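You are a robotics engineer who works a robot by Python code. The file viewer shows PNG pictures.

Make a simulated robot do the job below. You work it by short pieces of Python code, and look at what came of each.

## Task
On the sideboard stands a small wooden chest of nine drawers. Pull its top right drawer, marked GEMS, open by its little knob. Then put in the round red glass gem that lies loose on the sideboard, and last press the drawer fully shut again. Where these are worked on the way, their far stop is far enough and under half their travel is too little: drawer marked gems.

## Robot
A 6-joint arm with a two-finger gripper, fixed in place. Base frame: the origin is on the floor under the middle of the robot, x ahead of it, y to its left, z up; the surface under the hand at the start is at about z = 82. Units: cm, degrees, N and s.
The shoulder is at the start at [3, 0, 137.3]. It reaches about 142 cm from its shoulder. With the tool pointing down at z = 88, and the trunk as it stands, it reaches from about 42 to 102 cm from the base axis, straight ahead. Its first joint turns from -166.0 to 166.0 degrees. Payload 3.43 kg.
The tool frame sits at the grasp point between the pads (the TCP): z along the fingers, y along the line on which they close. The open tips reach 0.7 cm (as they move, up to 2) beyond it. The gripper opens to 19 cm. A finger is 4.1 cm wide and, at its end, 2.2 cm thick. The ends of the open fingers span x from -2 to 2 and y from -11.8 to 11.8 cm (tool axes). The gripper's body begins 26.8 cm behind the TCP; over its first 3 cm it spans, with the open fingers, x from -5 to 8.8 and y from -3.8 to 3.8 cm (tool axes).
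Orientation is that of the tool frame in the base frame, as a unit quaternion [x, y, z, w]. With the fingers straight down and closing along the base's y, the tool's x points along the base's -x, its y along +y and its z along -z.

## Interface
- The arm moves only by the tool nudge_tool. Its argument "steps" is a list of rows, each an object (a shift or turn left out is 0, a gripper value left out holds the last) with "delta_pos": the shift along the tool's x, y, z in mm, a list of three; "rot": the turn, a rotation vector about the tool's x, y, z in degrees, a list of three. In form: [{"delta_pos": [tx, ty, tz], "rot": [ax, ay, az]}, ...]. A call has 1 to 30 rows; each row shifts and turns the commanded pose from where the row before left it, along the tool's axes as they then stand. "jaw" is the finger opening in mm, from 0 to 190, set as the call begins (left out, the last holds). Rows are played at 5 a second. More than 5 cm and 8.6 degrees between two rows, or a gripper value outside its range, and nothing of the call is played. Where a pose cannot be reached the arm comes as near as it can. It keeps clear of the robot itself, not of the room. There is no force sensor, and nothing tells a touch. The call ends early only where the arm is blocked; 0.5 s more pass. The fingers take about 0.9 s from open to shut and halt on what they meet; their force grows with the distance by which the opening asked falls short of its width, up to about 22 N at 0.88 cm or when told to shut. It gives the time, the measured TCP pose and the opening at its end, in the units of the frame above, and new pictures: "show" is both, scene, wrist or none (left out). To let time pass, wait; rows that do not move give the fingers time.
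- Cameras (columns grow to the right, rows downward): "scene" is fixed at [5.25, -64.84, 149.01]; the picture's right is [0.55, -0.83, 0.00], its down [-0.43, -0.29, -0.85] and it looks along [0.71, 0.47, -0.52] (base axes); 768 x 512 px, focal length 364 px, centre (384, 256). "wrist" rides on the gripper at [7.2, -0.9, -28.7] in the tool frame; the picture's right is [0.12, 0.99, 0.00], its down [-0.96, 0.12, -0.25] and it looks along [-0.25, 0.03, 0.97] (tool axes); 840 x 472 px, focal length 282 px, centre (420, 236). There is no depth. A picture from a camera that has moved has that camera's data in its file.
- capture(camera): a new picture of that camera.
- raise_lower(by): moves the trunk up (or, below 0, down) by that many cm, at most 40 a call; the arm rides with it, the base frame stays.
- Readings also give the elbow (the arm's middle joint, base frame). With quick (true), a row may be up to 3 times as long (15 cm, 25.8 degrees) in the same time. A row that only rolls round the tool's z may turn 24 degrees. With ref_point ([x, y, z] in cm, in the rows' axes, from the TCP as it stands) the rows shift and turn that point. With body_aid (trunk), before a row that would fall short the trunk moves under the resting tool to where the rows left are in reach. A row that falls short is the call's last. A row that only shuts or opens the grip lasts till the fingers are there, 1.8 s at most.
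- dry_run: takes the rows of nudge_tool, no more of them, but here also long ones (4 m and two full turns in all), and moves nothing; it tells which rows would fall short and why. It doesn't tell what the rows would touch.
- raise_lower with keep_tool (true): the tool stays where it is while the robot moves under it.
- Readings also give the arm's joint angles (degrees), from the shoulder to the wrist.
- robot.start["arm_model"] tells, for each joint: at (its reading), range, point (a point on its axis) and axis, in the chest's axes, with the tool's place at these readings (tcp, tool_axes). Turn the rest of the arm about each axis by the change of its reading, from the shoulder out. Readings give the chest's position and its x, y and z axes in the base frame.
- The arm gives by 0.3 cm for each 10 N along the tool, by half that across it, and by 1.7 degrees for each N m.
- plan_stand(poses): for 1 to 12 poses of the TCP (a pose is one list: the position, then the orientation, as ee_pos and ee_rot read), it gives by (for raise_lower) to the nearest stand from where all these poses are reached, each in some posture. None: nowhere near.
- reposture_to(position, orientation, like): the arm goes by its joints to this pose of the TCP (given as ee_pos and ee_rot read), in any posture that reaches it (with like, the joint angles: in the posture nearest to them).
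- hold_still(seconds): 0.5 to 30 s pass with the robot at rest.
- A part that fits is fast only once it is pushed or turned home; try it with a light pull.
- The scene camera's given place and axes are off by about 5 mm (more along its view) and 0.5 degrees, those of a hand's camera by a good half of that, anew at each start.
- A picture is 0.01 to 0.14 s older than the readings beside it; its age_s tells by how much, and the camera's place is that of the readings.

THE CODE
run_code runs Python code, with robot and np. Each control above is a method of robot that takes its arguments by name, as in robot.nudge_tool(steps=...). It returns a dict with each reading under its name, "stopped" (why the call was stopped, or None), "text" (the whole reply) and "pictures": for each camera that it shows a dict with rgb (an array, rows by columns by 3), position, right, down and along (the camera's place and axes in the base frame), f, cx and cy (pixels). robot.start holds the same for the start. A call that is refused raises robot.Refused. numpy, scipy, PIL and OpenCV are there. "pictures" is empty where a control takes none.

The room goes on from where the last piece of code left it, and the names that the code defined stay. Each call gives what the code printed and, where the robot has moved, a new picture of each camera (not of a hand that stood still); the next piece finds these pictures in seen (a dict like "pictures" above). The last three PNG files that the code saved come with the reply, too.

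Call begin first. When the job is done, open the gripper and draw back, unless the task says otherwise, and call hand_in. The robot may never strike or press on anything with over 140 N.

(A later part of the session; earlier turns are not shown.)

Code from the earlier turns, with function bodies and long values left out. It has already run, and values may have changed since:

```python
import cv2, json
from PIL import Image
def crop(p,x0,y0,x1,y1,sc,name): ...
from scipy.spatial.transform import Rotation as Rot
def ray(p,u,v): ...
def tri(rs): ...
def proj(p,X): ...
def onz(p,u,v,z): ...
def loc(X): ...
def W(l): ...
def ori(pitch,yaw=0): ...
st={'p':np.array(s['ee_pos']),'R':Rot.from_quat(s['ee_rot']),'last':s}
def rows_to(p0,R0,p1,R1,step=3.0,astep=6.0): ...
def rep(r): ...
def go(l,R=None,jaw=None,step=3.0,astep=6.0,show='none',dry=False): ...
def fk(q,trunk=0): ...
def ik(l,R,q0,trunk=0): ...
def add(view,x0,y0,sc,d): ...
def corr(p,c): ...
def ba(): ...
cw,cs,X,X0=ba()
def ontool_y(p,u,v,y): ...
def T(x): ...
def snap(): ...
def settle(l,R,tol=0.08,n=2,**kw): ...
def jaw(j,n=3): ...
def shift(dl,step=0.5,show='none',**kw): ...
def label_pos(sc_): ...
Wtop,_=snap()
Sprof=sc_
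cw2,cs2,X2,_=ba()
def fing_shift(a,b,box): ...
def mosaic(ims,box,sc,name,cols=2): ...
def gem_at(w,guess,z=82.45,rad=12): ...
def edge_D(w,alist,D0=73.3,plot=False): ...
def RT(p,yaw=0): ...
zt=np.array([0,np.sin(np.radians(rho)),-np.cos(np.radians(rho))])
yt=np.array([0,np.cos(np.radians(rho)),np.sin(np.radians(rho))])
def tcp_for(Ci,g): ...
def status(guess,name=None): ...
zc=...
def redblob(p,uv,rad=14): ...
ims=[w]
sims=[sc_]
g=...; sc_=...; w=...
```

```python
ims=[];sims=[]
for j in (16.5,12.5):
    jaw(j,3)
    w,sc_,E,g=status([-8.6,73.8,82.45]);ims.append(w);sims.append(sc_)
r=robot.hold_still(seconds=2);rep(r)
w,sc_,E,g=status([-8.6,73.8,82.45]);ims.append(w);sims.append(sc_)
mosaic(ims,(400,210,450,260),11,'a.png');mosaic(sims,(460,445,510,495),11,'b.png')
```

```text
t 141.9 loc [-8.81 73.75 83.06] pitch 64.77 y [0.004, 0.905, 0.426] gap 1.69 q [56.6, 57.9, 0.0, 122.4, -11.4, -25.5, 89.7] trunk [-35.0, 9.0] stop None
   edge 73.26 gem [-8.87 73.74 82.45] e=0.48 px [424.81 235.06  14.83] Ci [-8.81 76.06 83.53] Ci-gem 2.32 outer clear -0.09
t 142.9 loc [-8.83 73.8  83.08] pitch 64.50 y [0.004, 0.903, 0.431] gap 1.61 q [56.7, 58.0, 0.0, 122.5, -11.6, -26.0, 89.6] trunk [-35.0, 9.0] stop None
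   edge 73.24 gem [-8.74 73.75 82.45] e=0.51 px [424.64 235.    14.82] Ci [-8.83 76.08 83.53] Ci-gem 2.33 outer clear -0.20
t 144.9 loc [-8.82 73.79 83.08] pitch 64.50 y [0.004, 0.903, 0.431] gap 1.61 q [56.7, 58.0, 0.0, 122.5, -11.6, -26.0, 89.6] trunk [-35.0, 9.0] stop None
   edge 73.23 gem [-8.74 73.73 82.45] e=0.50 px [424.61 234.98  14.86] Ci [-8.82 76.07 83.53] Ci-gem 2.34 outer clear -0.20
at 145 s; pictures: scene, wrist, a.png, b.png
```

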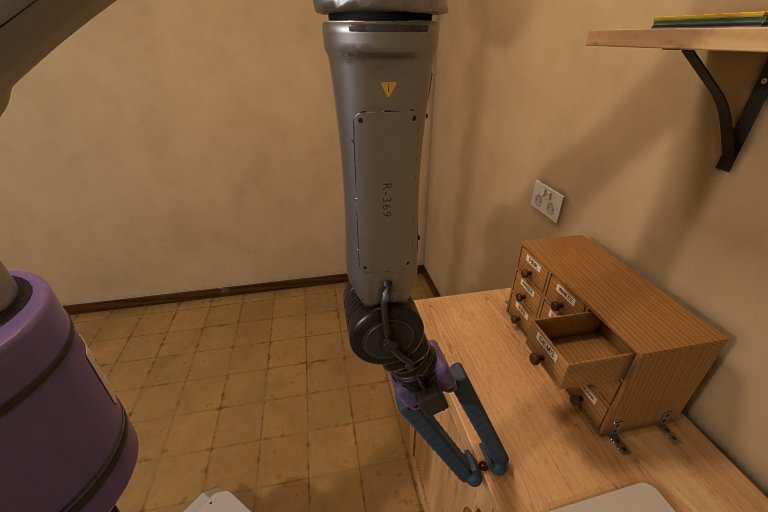

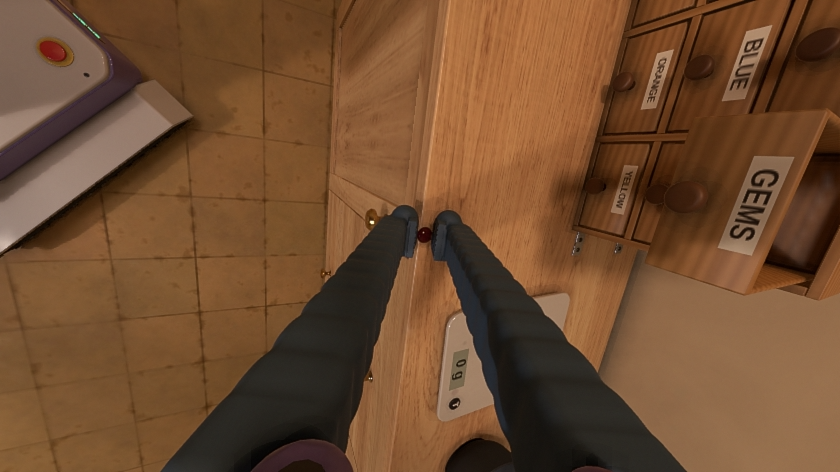

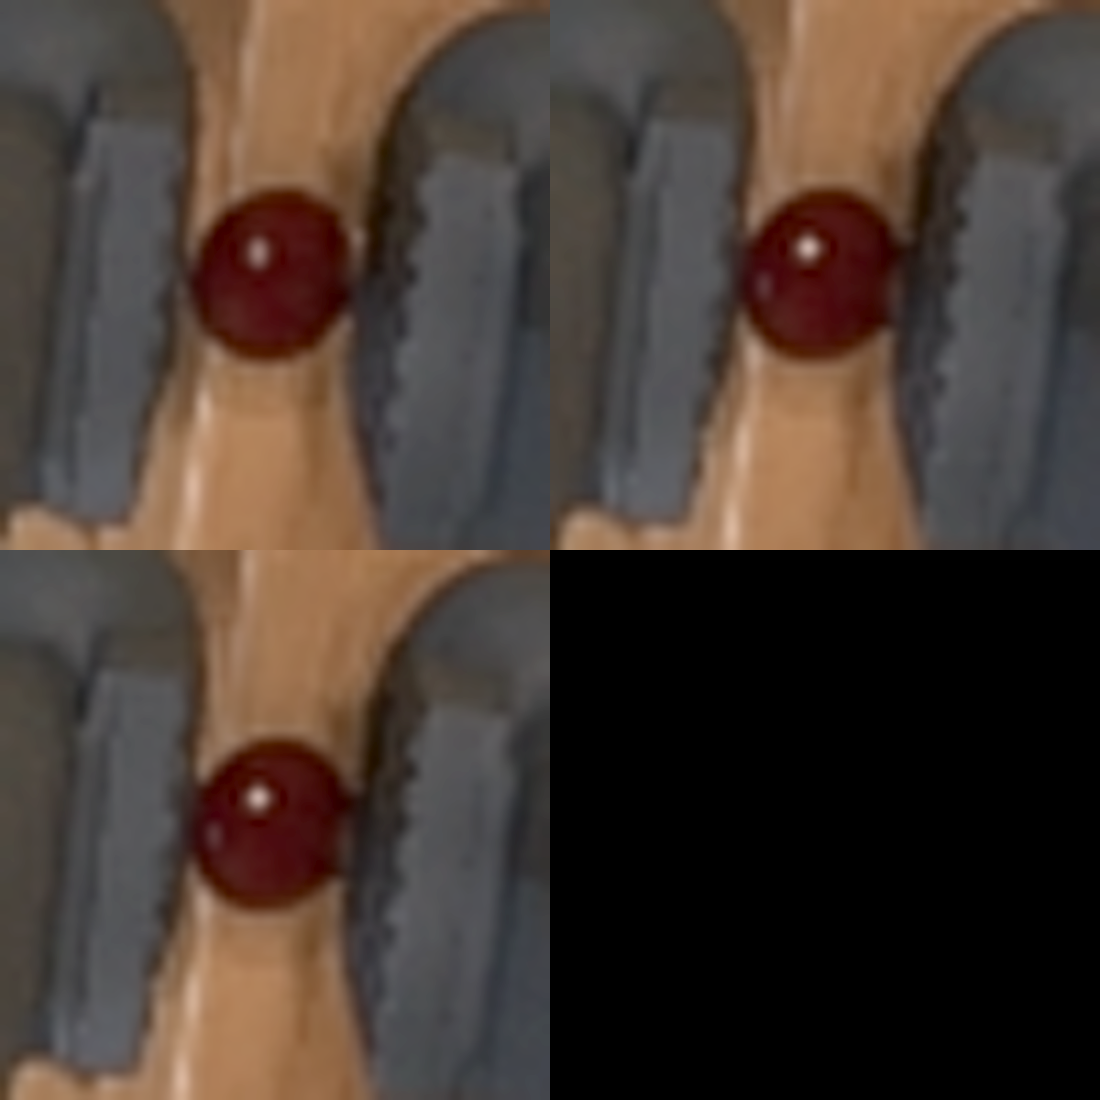

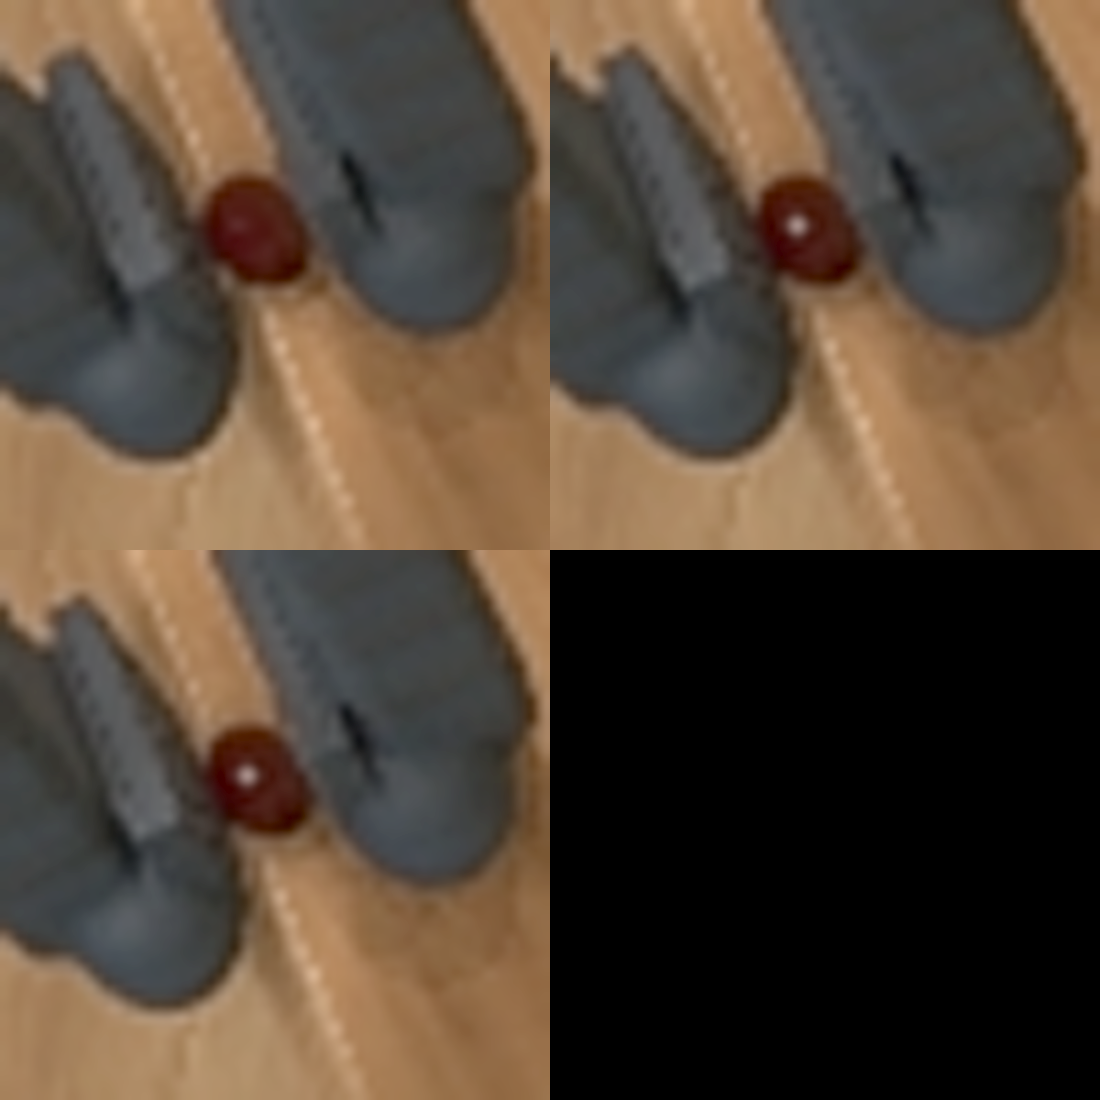

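```python
ims=[w];sims=[sc_]
shift([0,0,0.6],0.1)
w,sc_=snap();ims.append(w);sims.append(sc_);print(np.array(redblob(w,(425,235))))
r=robot.hold_still(seconds=8);rep(r)
w,sc_=snap();ims.append(w);sims.append(sc_);print(np.array(redblob(w,(425,235))))
mosaic(ims,(400,210,450,260),8,'a.png',3);mosaic(sims,(460,445,510,495),8,'b.png',3)
```

```text
t 146.3 loc [-8.87 73.6  83.39] pitch 64.89 y [0.005, 0.905, 0.424] gap 1.61 q [56.6, 57.5, 0.0, 122.6, -11.5, -25.3, 89.7] trunk [-35.0, 9.0] stop None
[424.72 234.95  15.02]
t 154.3 loc [-8.88 73.61 83.37] pitch 64.89 y [0.005, 0.905, 0.424] gap 1.61 q [56.6, 57.5, 0.0, 122.6, -11.5, -25.4, 89.7] trunk [-35.0, 9.0] stop None
[424.68 234.97  14.95]
at 154 s; pictures: scene, wrist, a.png, b.png
```

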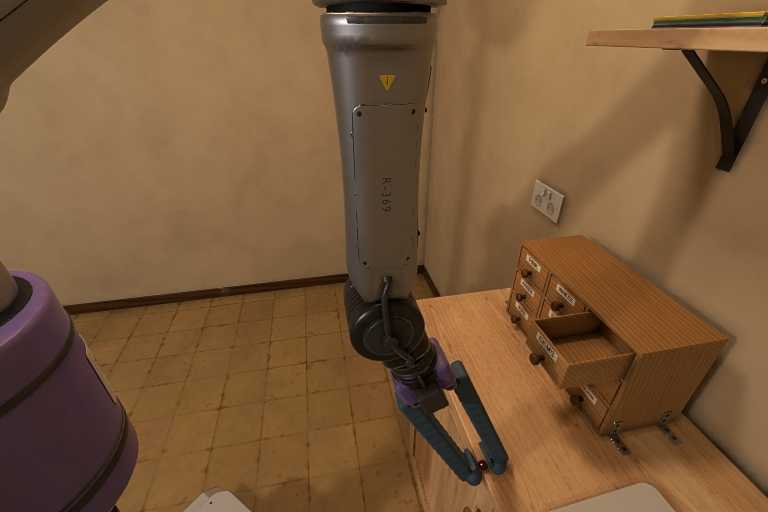

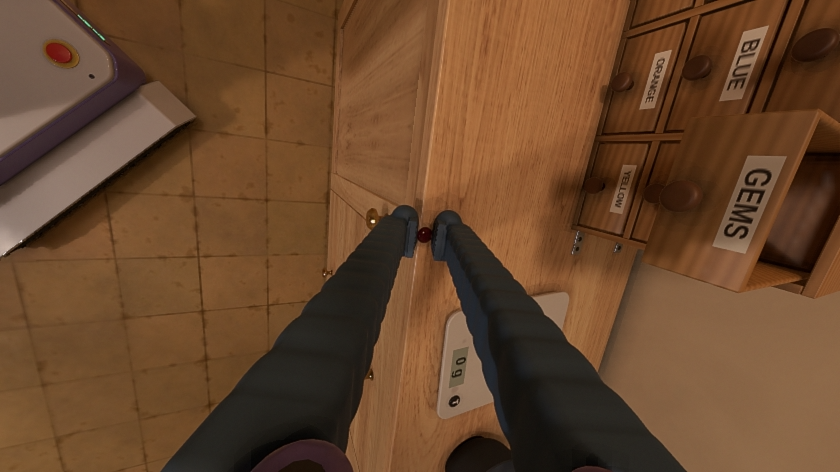

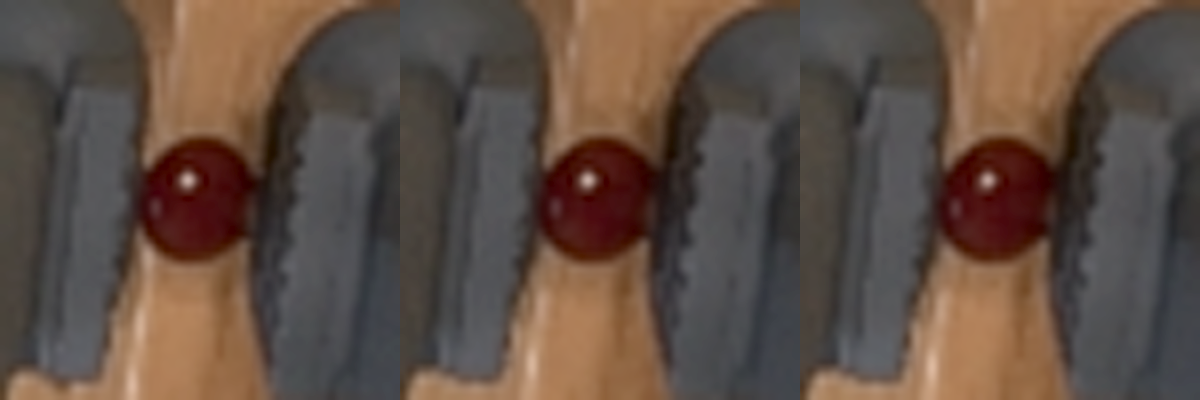

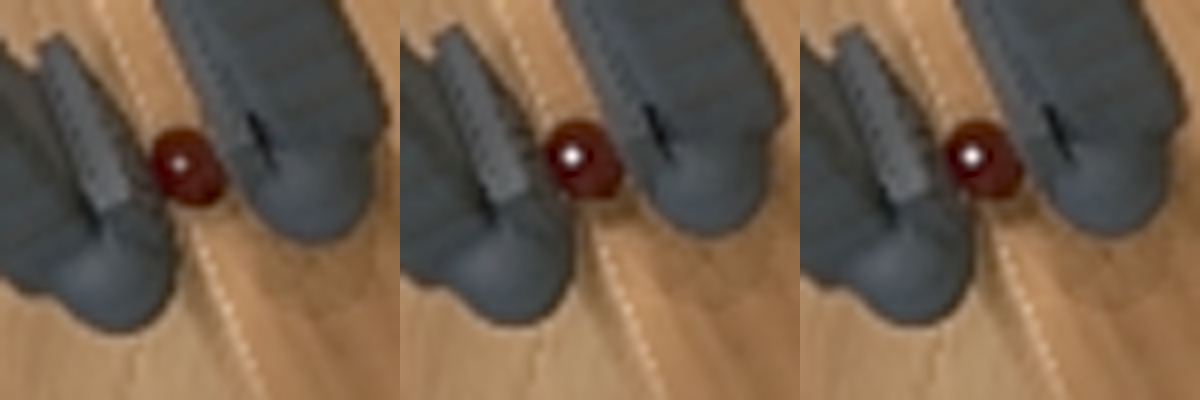

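```python
shift([0,0,1.0],0.2);shift([0,0.2,0.9],0.2);shift([0,1.0,0.6],0.25);shift([0,3.5,0.5],0.5)
w,sc_=snap();print(np.array(redblob(w,(425,235))))
# finger outline from the profile picture
pp=np.array([-21.84,56.05,143.08]);Rp=ori(90,72);Sc=corr(Sprof,cs2)
def prof(u,v,x):
    o,d=ray(Sc,u,v);o=Rp.inv().apply(o-W(pp));d=Rp.inv().apply(d);return o+d*(x-o[0])/d[0]
im=Sprof['rgb'].astype(int)
for v in (5,20,40,60,80,100,120,140,160,175):
    m=np.nonzero((im[v,280:570,2]>im[v,280:570,0]))[0]+280
    a,b=prof(m.min(),v+.5,1.2),prof(m.max()+1,v+.5,1.2);print(v,'z %.1f half %.2f'%((a[2]+b[2])/2,abs(a[1]-b[1])/2))
crop(sc_,515,300,650,400,9,'a.png')
Wt=corr(Wtop,cw)
for nm,uv,z in [('green',(387,445),98),('blue',(630,376),98),('in front R',(222,312),103.2),('in front L',(835,375),103.2),('in back R',(168,930),103.2),('in back L',(745,980),103.2),('floor back R',(205,866),97.5),('floor back L',(705,908),97.5),('top edge',(500,995),104.2),('top edge low',(500,962),103.4)]:
    print(nm,loc(onz(Wt,350+uv[0]/8,250+uv[1]/8,z)))
```

```text
t 155.6 loc [-8.87 73.63 84.48] pitch 64.88 y [0.003, 0.905, 0.425] gap 1.61 q [56.6, 56.4, 0.0, 123.1, -11.7, -24.7, 90.0] trunk [-35.0, 9.0] stop None
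t 156.9 loc [-8.89 73.84 85.26] pitch 64.89 y [0.005, 0.905, 0.424] gap 1.61 q [56.5, 55.4, 0.0, 123.2, -12.1, -23.9, 90.4] trunk [-35.0, 9.0] stop None
t 158.3 loc [-8.85 74.69 85.97] pitch 64.89 y [0.005, 0.905, 0.424] gap 1.61 q [56.3, 54.9, 0.0, 122.0, -12.7, -22.2, 91.3] trunk [-35.0, 9.0] stop None
t 160.2 loc [-8.73 78.32 86.33] pitch 64.89 y [0.005, 0.905, 0.424] gap 1.61 q [55.6, 55.1, 0.0, 117.3, -14.8, -17.8, 94.3] trunk [-35.0, 9.0] stop None
[424.83 235.    15.22]
5 z -6.9 half 4.94
20 z -6.3 half 4.88
40 z -5.5 half 4.93
60 z -4.7 half 4.91
80 z -3.9 half 4.84
100 z -3.0 half 4.90
120 z -2.0 half 4.78
140 z -1.0 half 4.86
160 z 0.1 half 4.76
175 z 0.9 half 3.80
green [-3.93 91.62 98.  ]
blue [ 0.53 89.65 98.  ]
in front R [ -6.83  86.69 103.2 ]
in front L [  3.34  86.66 103.2 ]
in back R [ -6.79  98.65 103.2 ]
in back L [  3.53  98.58 103.2 ]
floor back R [ -6.66 101.8   97.5 ]
floor back L [  3.67 101.68  97.5 ]
top edge [ -0.88  98.51 104.2 ]
top edge low [ -0.89  98.51 103.4 ]
at 160 s; pictures: scene, wrist, a.png
```

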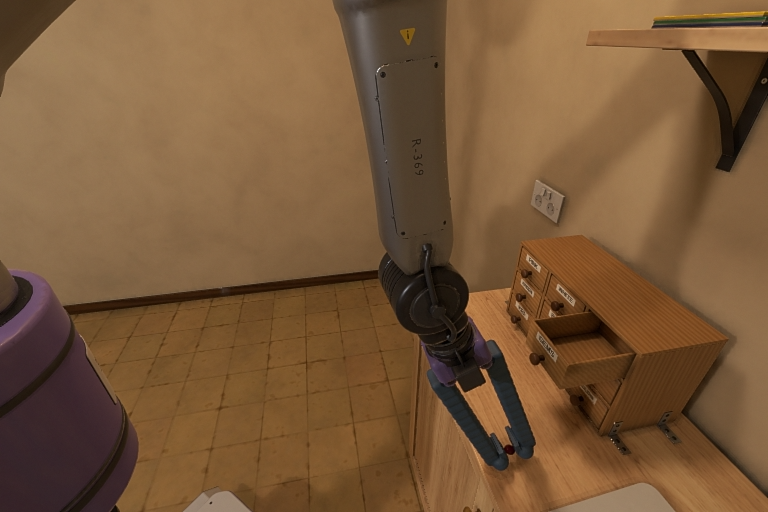

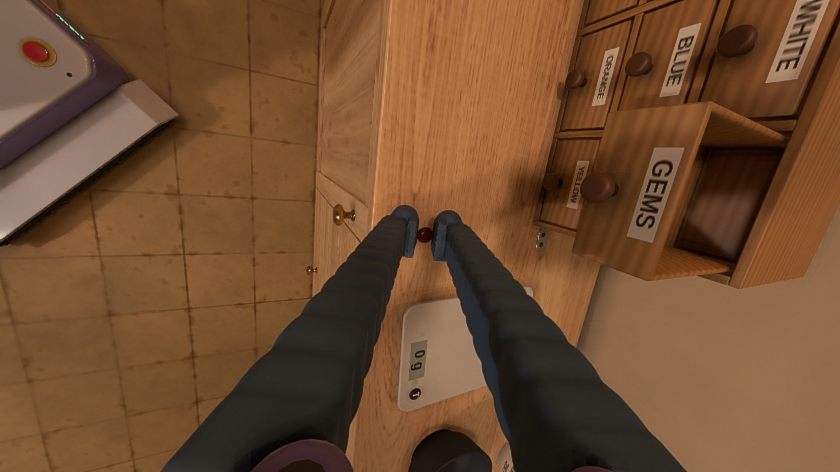

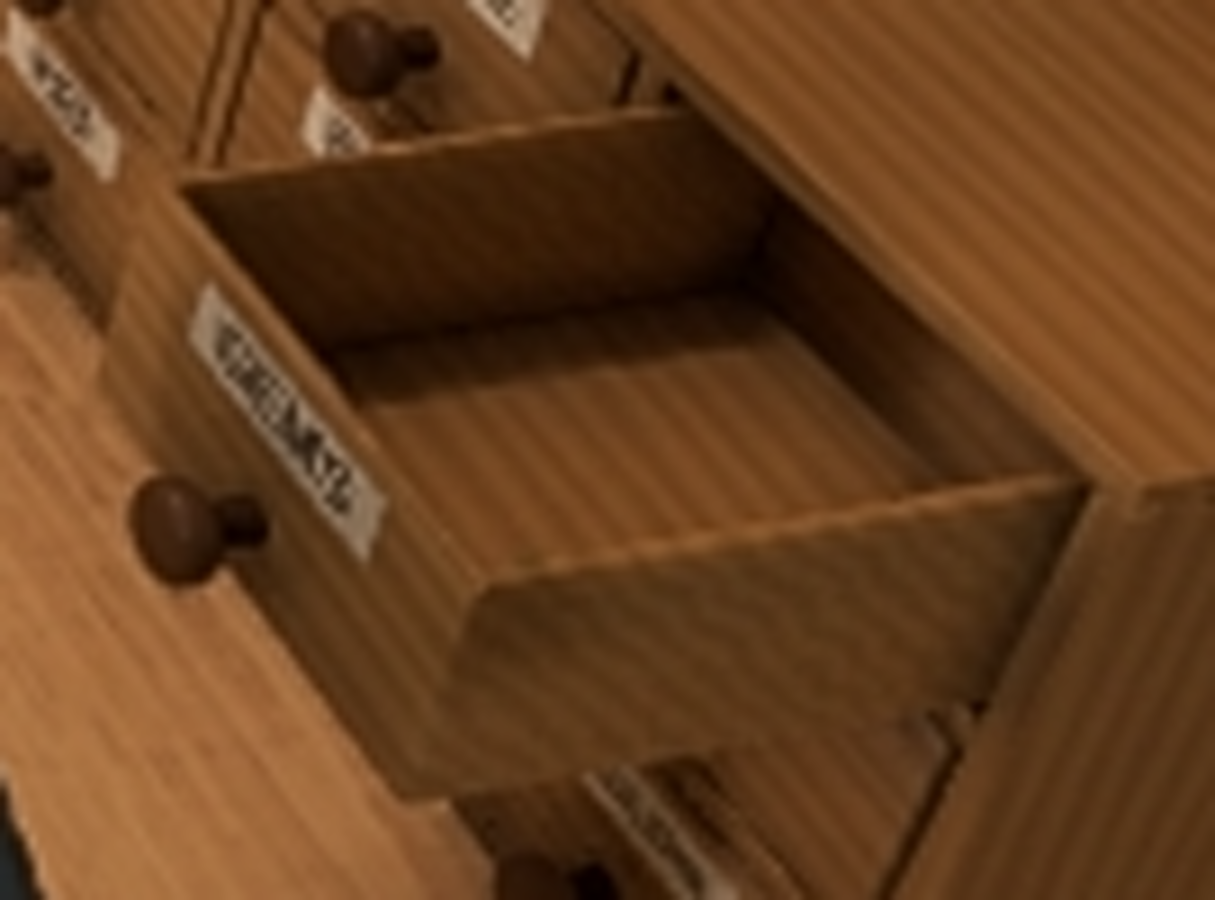

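```python
def RR(p,roll,yaw=0): return ori(p,yaw)*Rot.from_euler('z',roll,degrees=True)
def held():
    w=robot.capture(camera='wrist')['pictures']['wrist'];b=np.array(redblob(w,(425,235)));print('   gem px',b,'gap',st['last']['finger_gap']);return st['last']['finger_gap']>1.5
go([-8.75,78.3,87],RT(65,-8.1),step=0.5,astep=1.5)
go([-8.75,78.3,87],RT(86,-8.1),dry=True,astep=2)
go([-8.75,78.3,87],RT(86,-8.1),astep=2)
if held():
    go([-8.75,78.0,108],RT(88,-8.1),step=1.2)
RD=RR(76,128)
ax=loc(RD.apply([0,0,1]));mid=np.array([-1.67,92.65,103.7])
def onaxis(z): return mid+ax*(z-mid[2])/ax[2]
print(onaxis(107.5),onaxis(100.6))
if held():
    go([-1.67,84,108],RR(84,128),dry=True,step=1,astep=3)
    go([-1.67,84,108],RR(84,128),step=1,astep=3)
    go(onaxis(107.5),RD,dry=True)
held()
```

```text
t 161.7 loc [-8.71 78.26 87.02] pitch 65.18 y [-0.128, 0.897, 0.423] gap 1.61 q [53.3, 54.4, 0.0, 117.8, -0.8, -17.2, 90.6] trunk [-35.0, 9.0] stop None
every row is in reach
t 164.3 loc [-8.8  78.35 87.05] pitch 86.52 y [-0.144, 0.988, 0.062] gap 1.61 q [53.1, 56.9, 0.0, 95.4, -0.7, 24.0, 90.7] trunk [-35.0, 9.0] stop None
   gem px [424.53 235.    14.92] gap 1.61
t 168.4 loc [ -8.7   77.68 108.02] pitch 87.90 y [-0.142, 0.989, 0.038] gap 1.61 q [53.0, 41.7, 0.0, 93.4, -0.4, 42.8, 90.4] trunk [-35.0, 9.0] stop None
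[ -1.67  91.7  107.5 ] [ -1.67  93.42 100.6 ]
   gem px [424.6  235.06  14.59] gap 1.61
every row is in reach
t 171.1 loc [ -1.53  84.03 107.91] pitch 83.68 y [-0.616, 0.783, 0.084] gap 1.61 q [47.9, 43.9, 0.0, 88.9, 0.9, 40.8, 124.4] trunk [-35.0, 9.0] stop None
every row is in reach
   gem px [424.62 234.96  14.29] gap 1.61
at 171 s; pictures: scene, wrist
```

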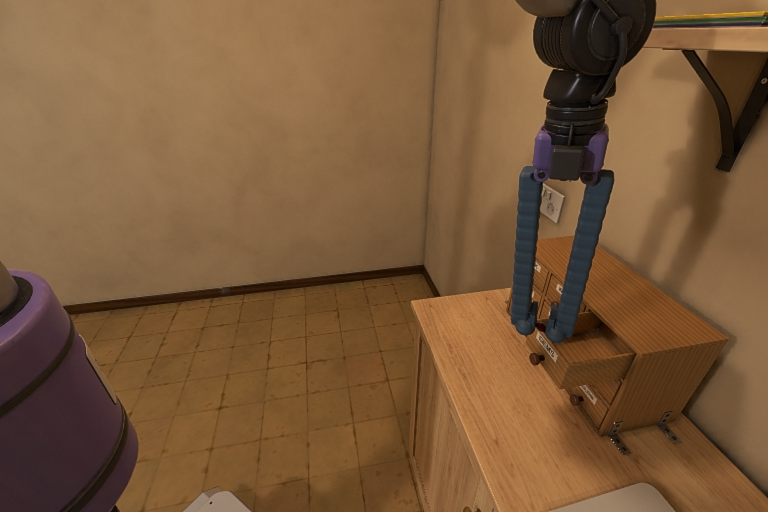

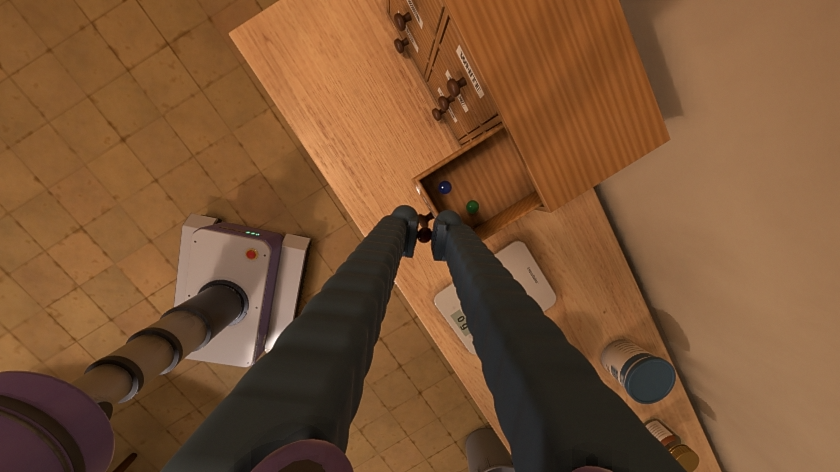

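```python
go(onaxis(107.5),RD,step=0.8,astep=1.5);settle(onaxis(107.5),RD,tol=0.15,n=1)
w,sc_=snap();held()
def overlay(p,c,box,sc,name):
    x0,y0,x1,y1=box;pc=corr(p,c)
    im=cv2.resize(np.ascontiguousarray(p['rgb'][y0:y1,x0:x1]),None,fx=sc,fy=sc,interpolation=cv2.INTER_CUBIC)
    im=(255*(im/255.)**0.75).astype(np.uint8)
    q=[((proj(pc,W(l))-(x0,y0))*sc).astype(int) for l in ([-6.8,86.8,103.2],[3.45,86.8,103.2],[3.45,98.5,103.2],[-6.8,98.5,103.2])]
    for i in range(4):cv2.line(im,tuple(q[i]),tuple(q[(i+1)%4]),(0,255,0),1)
    for l in ([-3.93,91.62,98],[0.53,89.65,98],[-1.67,93.5,98]):cv2.circle(im,tuple(((proj(pc,W(l))-(x0,y0))*sc).astype(int)),4,(255,255,0),-1)
    Image.fromarray(im).save(name)
overlay(w,cw,(340,150,510,320),6,'a.png');overlay(sc_,cs2,(515,280,660,400),7,'b.png')
```

```text
t 173.5 loc [ -1.84  91.77 107.5 ] pitch 75.94 y [-0.614, 0.766, 0.19] gap 1.61 q [47.9, 46.6, 0.0, 85.1, 1.4, 34.3, 123.8] trunk [-35.0, 9.0] stop None
t 174.1 loc [ -1.61  91.73 107.43] pitch 75.93 y [-0.613, 0.766, 0.192] gap 1.61 q [47.7, 46.5, 0.0, 85.3, 1.2, 34.1, 124.2] trunk [-35.0, 9.0] stop None
   gem px [424.85 234.76  14.59] gap 1.61
at 174 s; pictures: scene, wrist, a.png, b.png
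```

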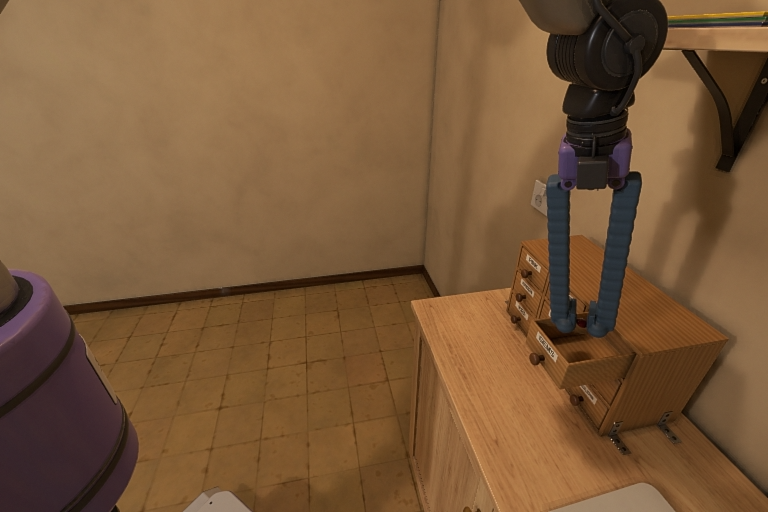

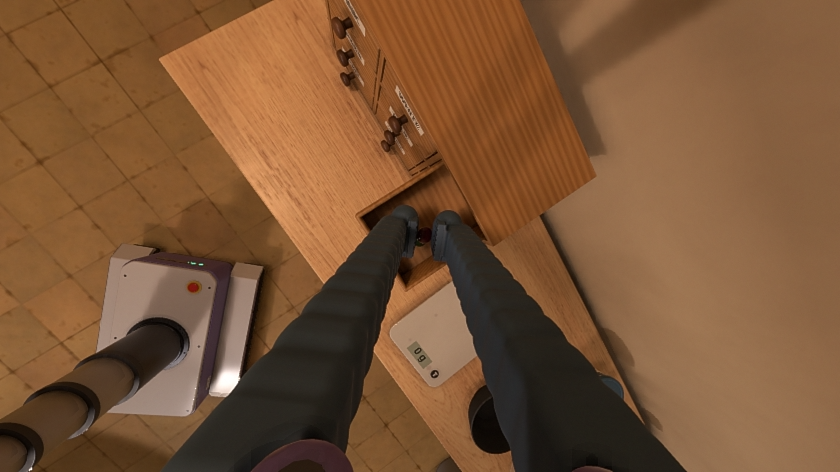

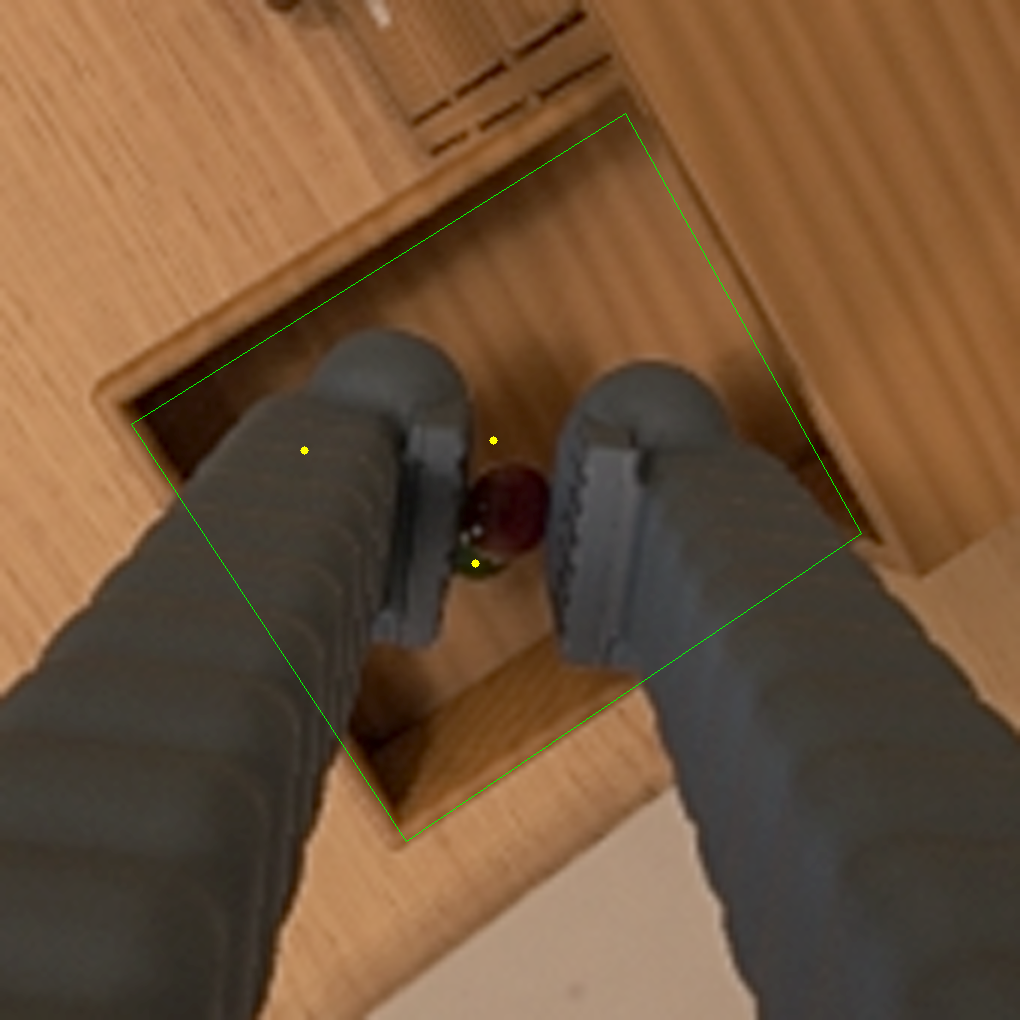

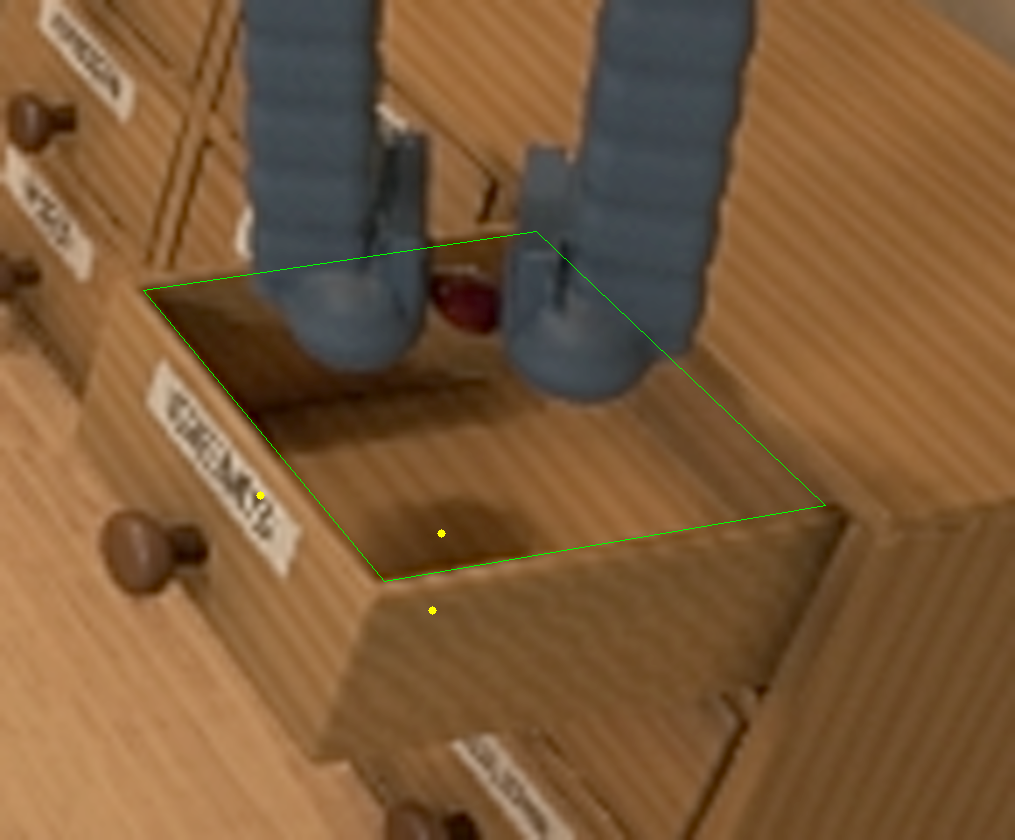

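```python
mid=np.array([-1.6,92.7,103.7])
go(onaxis(103.0),RD,step=0.5)
w,sc_=snap();held();print(label_pos(sc_))
overlay(sc_,cs2,(515,280,660,400),7,'a.png')
if np.linalg.norm(loc(st['p'])-onaxis(103.0))<0.35:
    go(onaxis(100.5),RD,step=0.3)
    w,sc_=snap();held();print(label_pos(sc_))
    overlay(w,cw,(340,150,510,320),6,'b.png');overlay(sc_,cs2,(515,280,660,400),7,'c.png')
```

```text
t 176.4 loc [ -1.51  92.83 103.11] pitch 76.16 y [-0.62, 0.762, 0.19] gap 1.61 q [47.6, 50.3, 0.0, 83.9, 1.0, 31.9, 124.9] trunk [-35.0, 9.0] stop None
   gem px [424.92 232.99  19.02] gap 1.61
(12.24, 0.94)
t 178.7 loc [ -1.82  93.53 100.45] pitch 76.25 y [-0.613, 0.767, 0.188] gap 1.29 q [47.7, 52.7, 0.0, 82.6, 1.3, 30.9, 124.0] trunk [-35.0, 9.0] stop None
   gem px [424.33 232.38  15.6 ] gap 1.29
(12.22, 0.94)
at 179 s; pictures: scene, wrist, a.png, b.png, c.png
```

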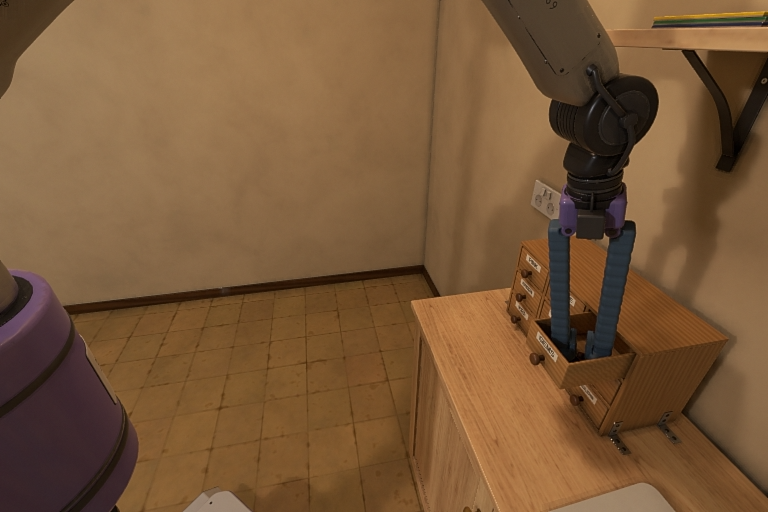

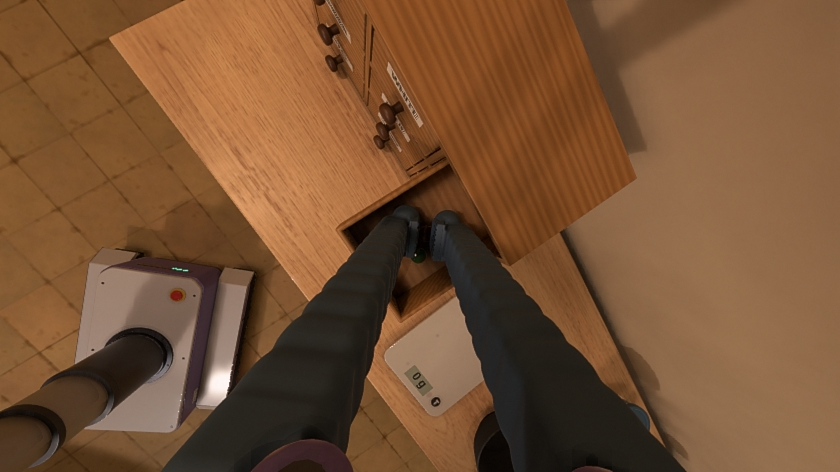

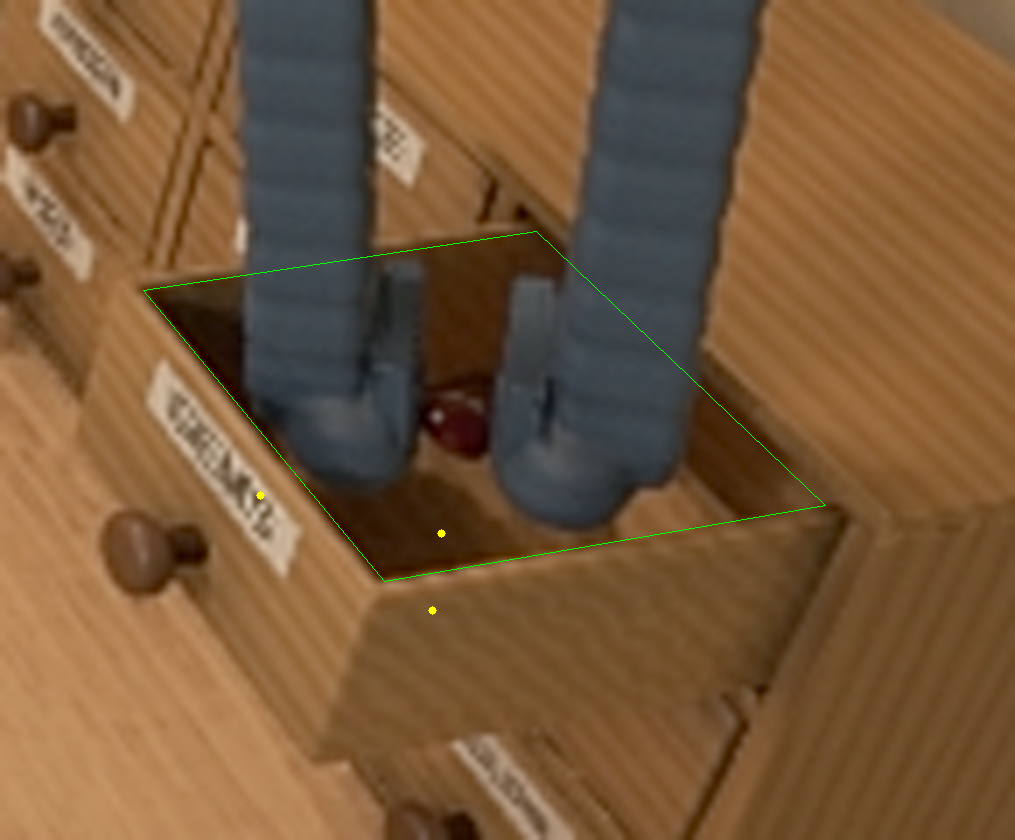

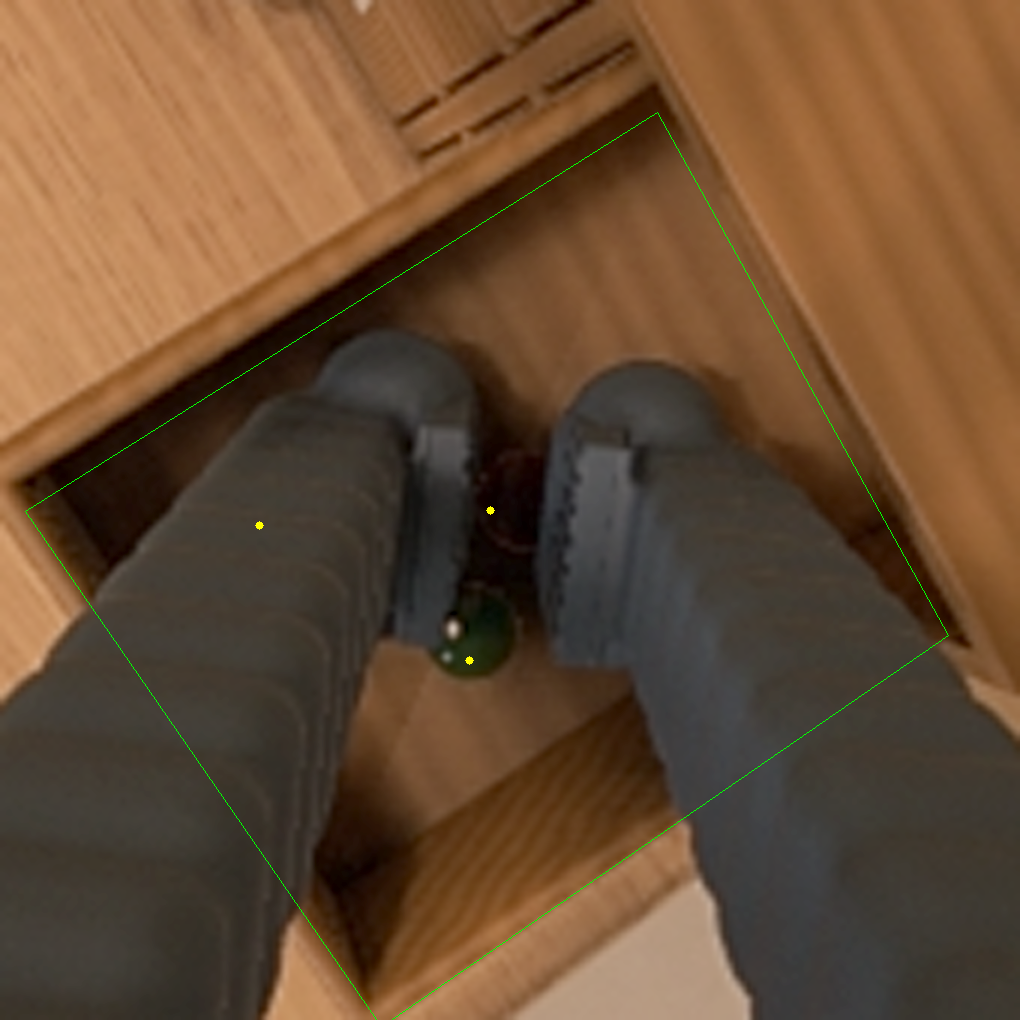

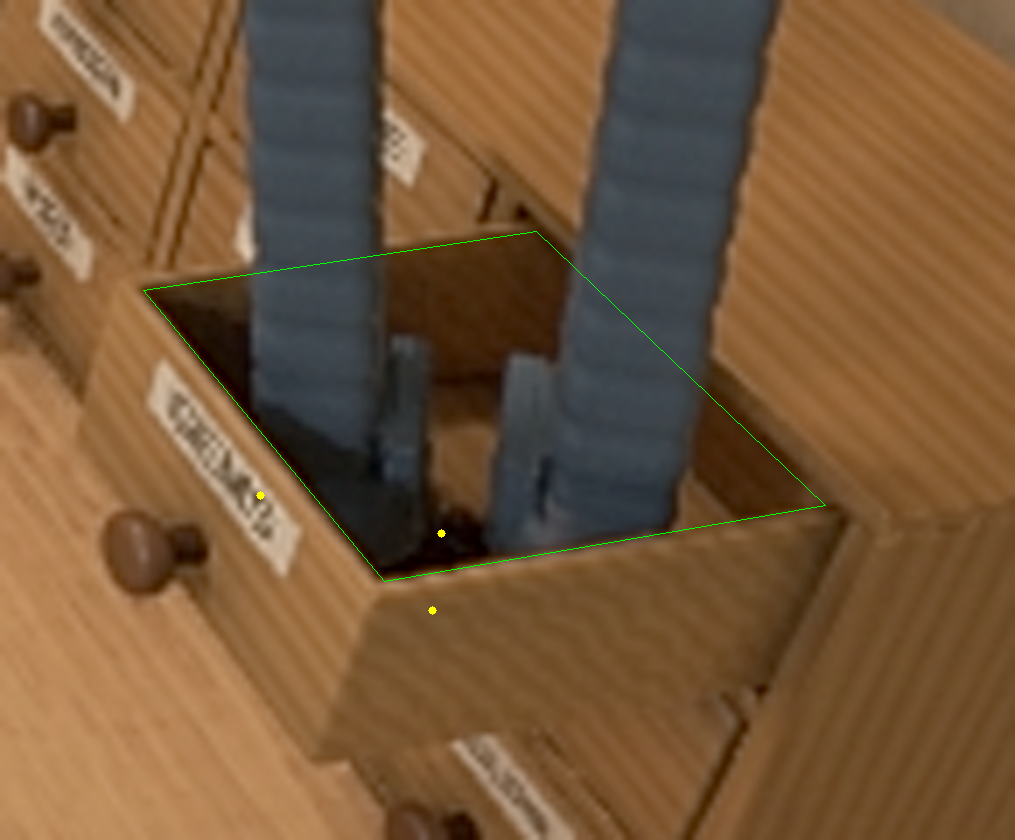

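```python
jaw(19,3)
go(onaxis(107.8),RD,step=0.6)
go([-1.67,83,108.5],RR(84,128),step=1.5,astep=2)
w,sc_=snap();print(label_pos(sc_))
overlay(w,cw,(400,110,570,280),6,'a.png');overlay(sc_,cs2,(515,280,660,400),7,'b.png')
```

```text
t 179.6 loc [ -1.7   93.42 100.45] pitch 76.03 y [-0.613, 0.768, 0.187] gap 1.83 q [48.0, 52.6, 0.0, 82.8, 2.2, 30.8, 123.1] trunk [-35.0, 9.0] stop None
t 182.8 loc [ -1.64  91.7  107.7 ] pitch 76.01 y [-0.618, 0.763, 0.19] gap 1.88 q [47.8, 46.5, 0.0, 84.9, 1.3, 34.7, 124.4] trunk [-35.0, 9.0] stop None
t 184.5 loc [ -1.71  83.   108.64] pitch 84.06 y [-0.615, 0.784, 0.084] gap 1.88 q [47.8, 42.8, 0.0, 90.2, 0.0, 41.0, 125.2] trunk [-35.0, 9.0] stop None
(12.32, 0.91)
at 184 s; pictures: scene, wrist, a.png, b.png
```

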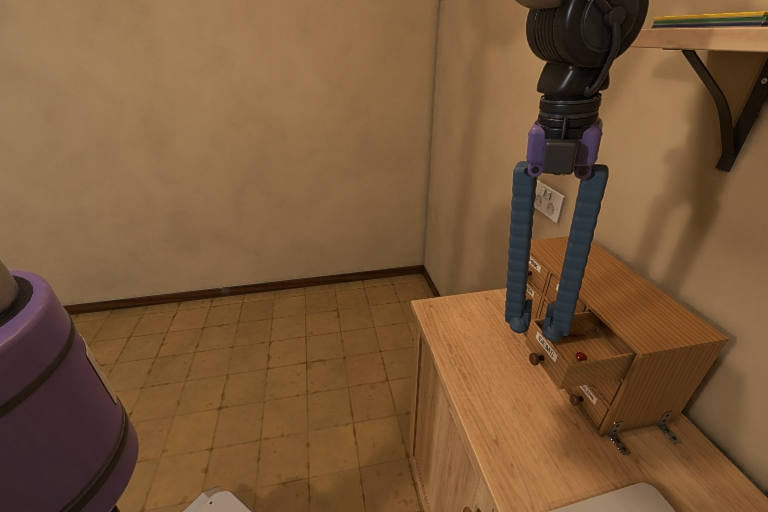

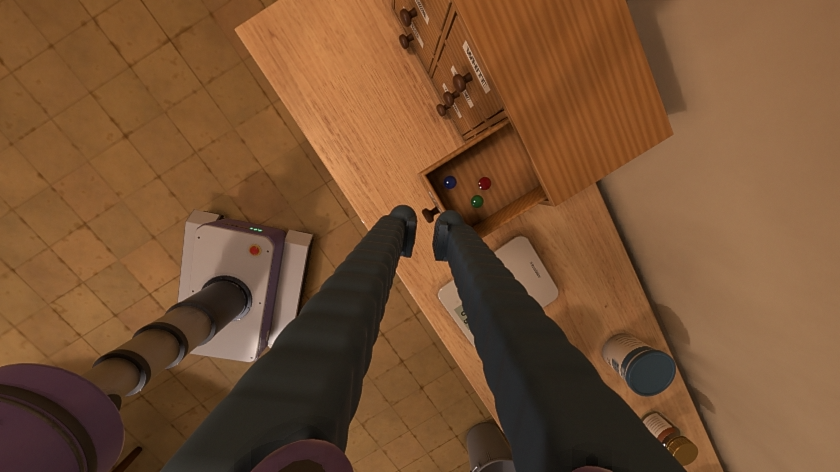

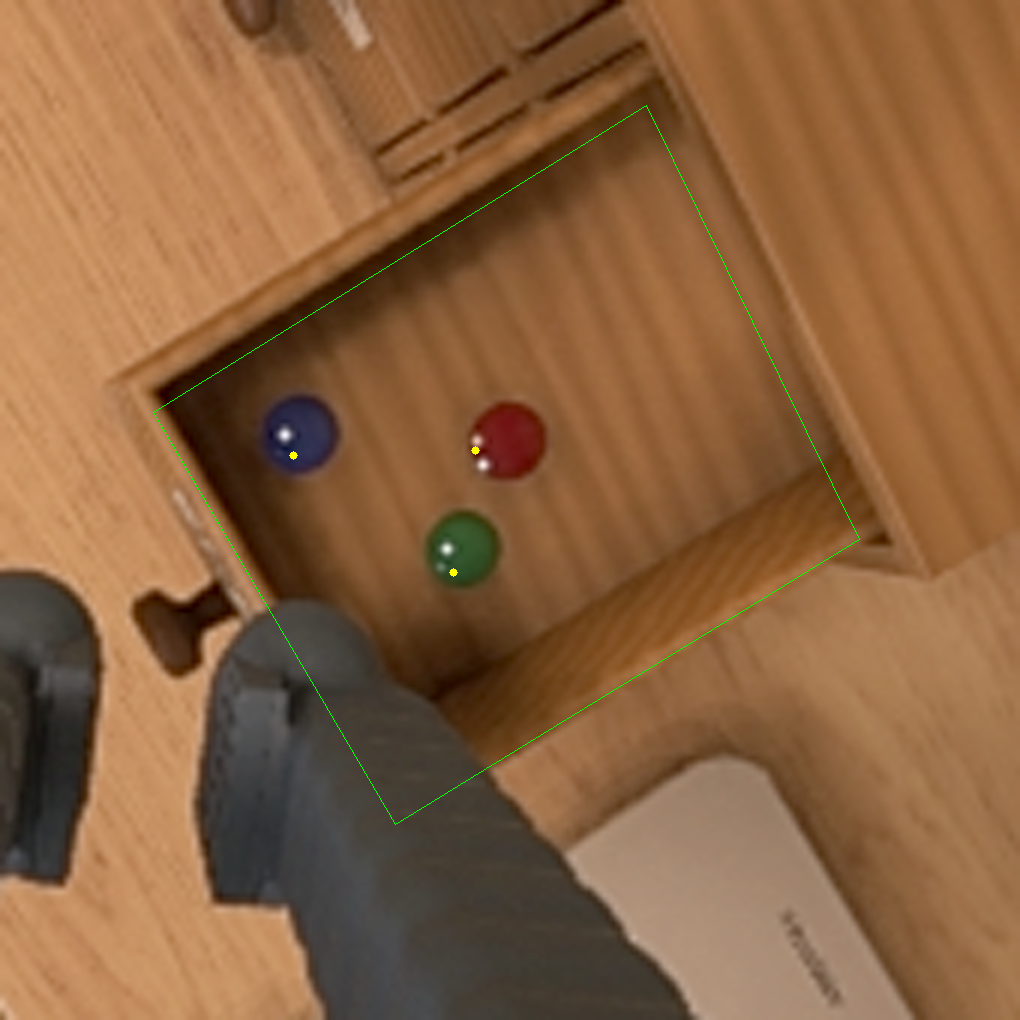

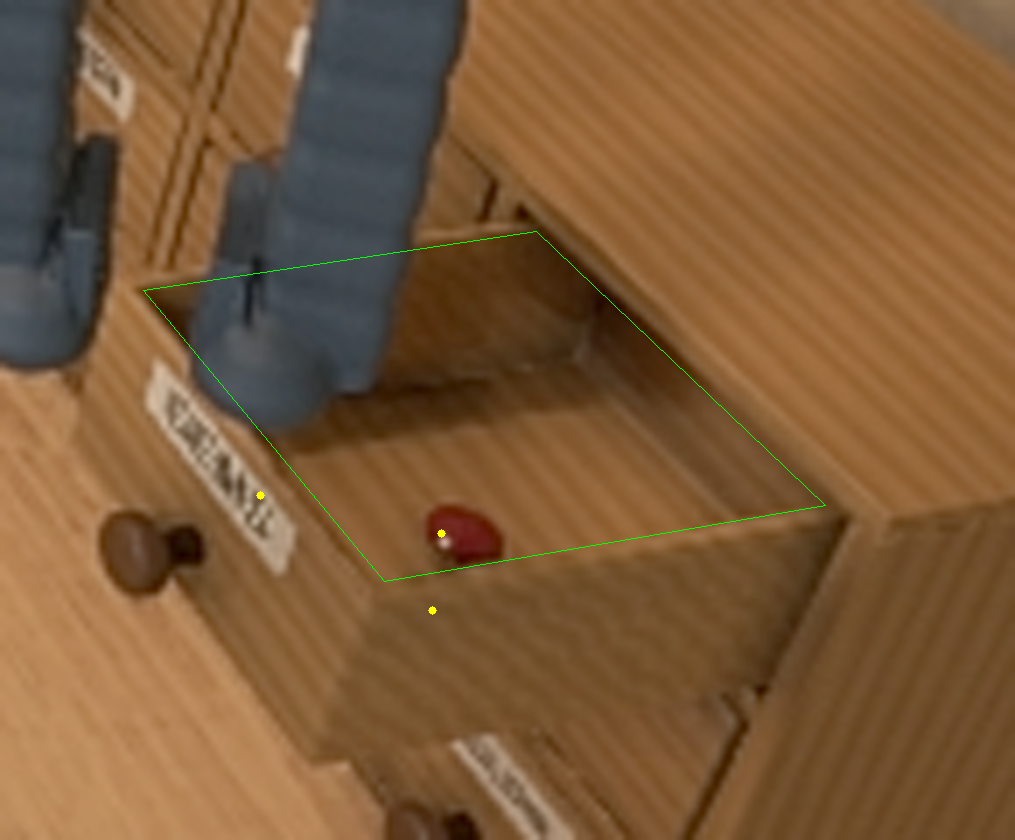

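```python
go([2.1,78,109],ori(90),jaw=10,step=1.5,astep=8)
settle([2.1,78,109],ori(90),tol=0.15,n=1)
go([2.1,80,109],ori(30),dry=True,astep=4)
go([2.1,80,109],ori(30),astep=4)
R18=ori(18)
go([-1.6,79.8,99.4],R18,dry=True,step=1.2)
go([-1.6,79.8,99.4],R18,step=1.2,astep=2,jaw=0)
settle([-1.6,79.8,99.4],R18,tol=0.15,n=1)
w,sc_=snap();print(label_pos(sc_))
crop(w,360,170,490,300,8,'a.png');crop(sc_,480,300,640,410,7,'b.png')
```

```text
t 188.4 loc [  2.26  77.98 108.87] pitch 89.68 y [1.0, 0.003, 0.002] gap 0.95 q [45.0, 41.7, 0.0, 91.7, 0.1, 46.3, -0.1] trunk [-35.0, 9.0] stop None
t 189.0 loc [  2.02  77.86 109.03] pitch 90.19 y [1.0, 0.0, 0.003] gap 0.95 q [45.2, 41.9, 0.0, 91.1, 0.3, 47.2, -0.3] trunk [-35.0, 9.0] stop None
every row is in reach
t 192.6 loc [  2.14  80.16 109.05] pitch 30.43 y [1.0, 0.0, -0.005] gap 0.95 q [45.0, 46.4, 0.0, 142.4, 0.2, -68.4, -0.3] trunk [-35.0, 9.0] stop None
every row is in reach
t 194.9 loc [-1.53 79.8  99.25] pitch 17.80 y [1.0, 0.002, 0.0] gap 0.0 q [50.6, 70.5, 0.0, 138.3, -5.3, -100.9, -2.7] trunk [-35.0, 9.0] stop None
t 195.6 loc [-1.68 79.99 99.53] pitch 17.92 y [1.0, -0.006, -0.001] gap 0.0 q [51.1, 70.2, 0.0, 138.4, -6.3, -100.5, -3.2] trunk [-35.0, 9.0] stop None
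(12.32, 0.94)
at 196 s; pictures: scene, wrist, a.png, b.png
```

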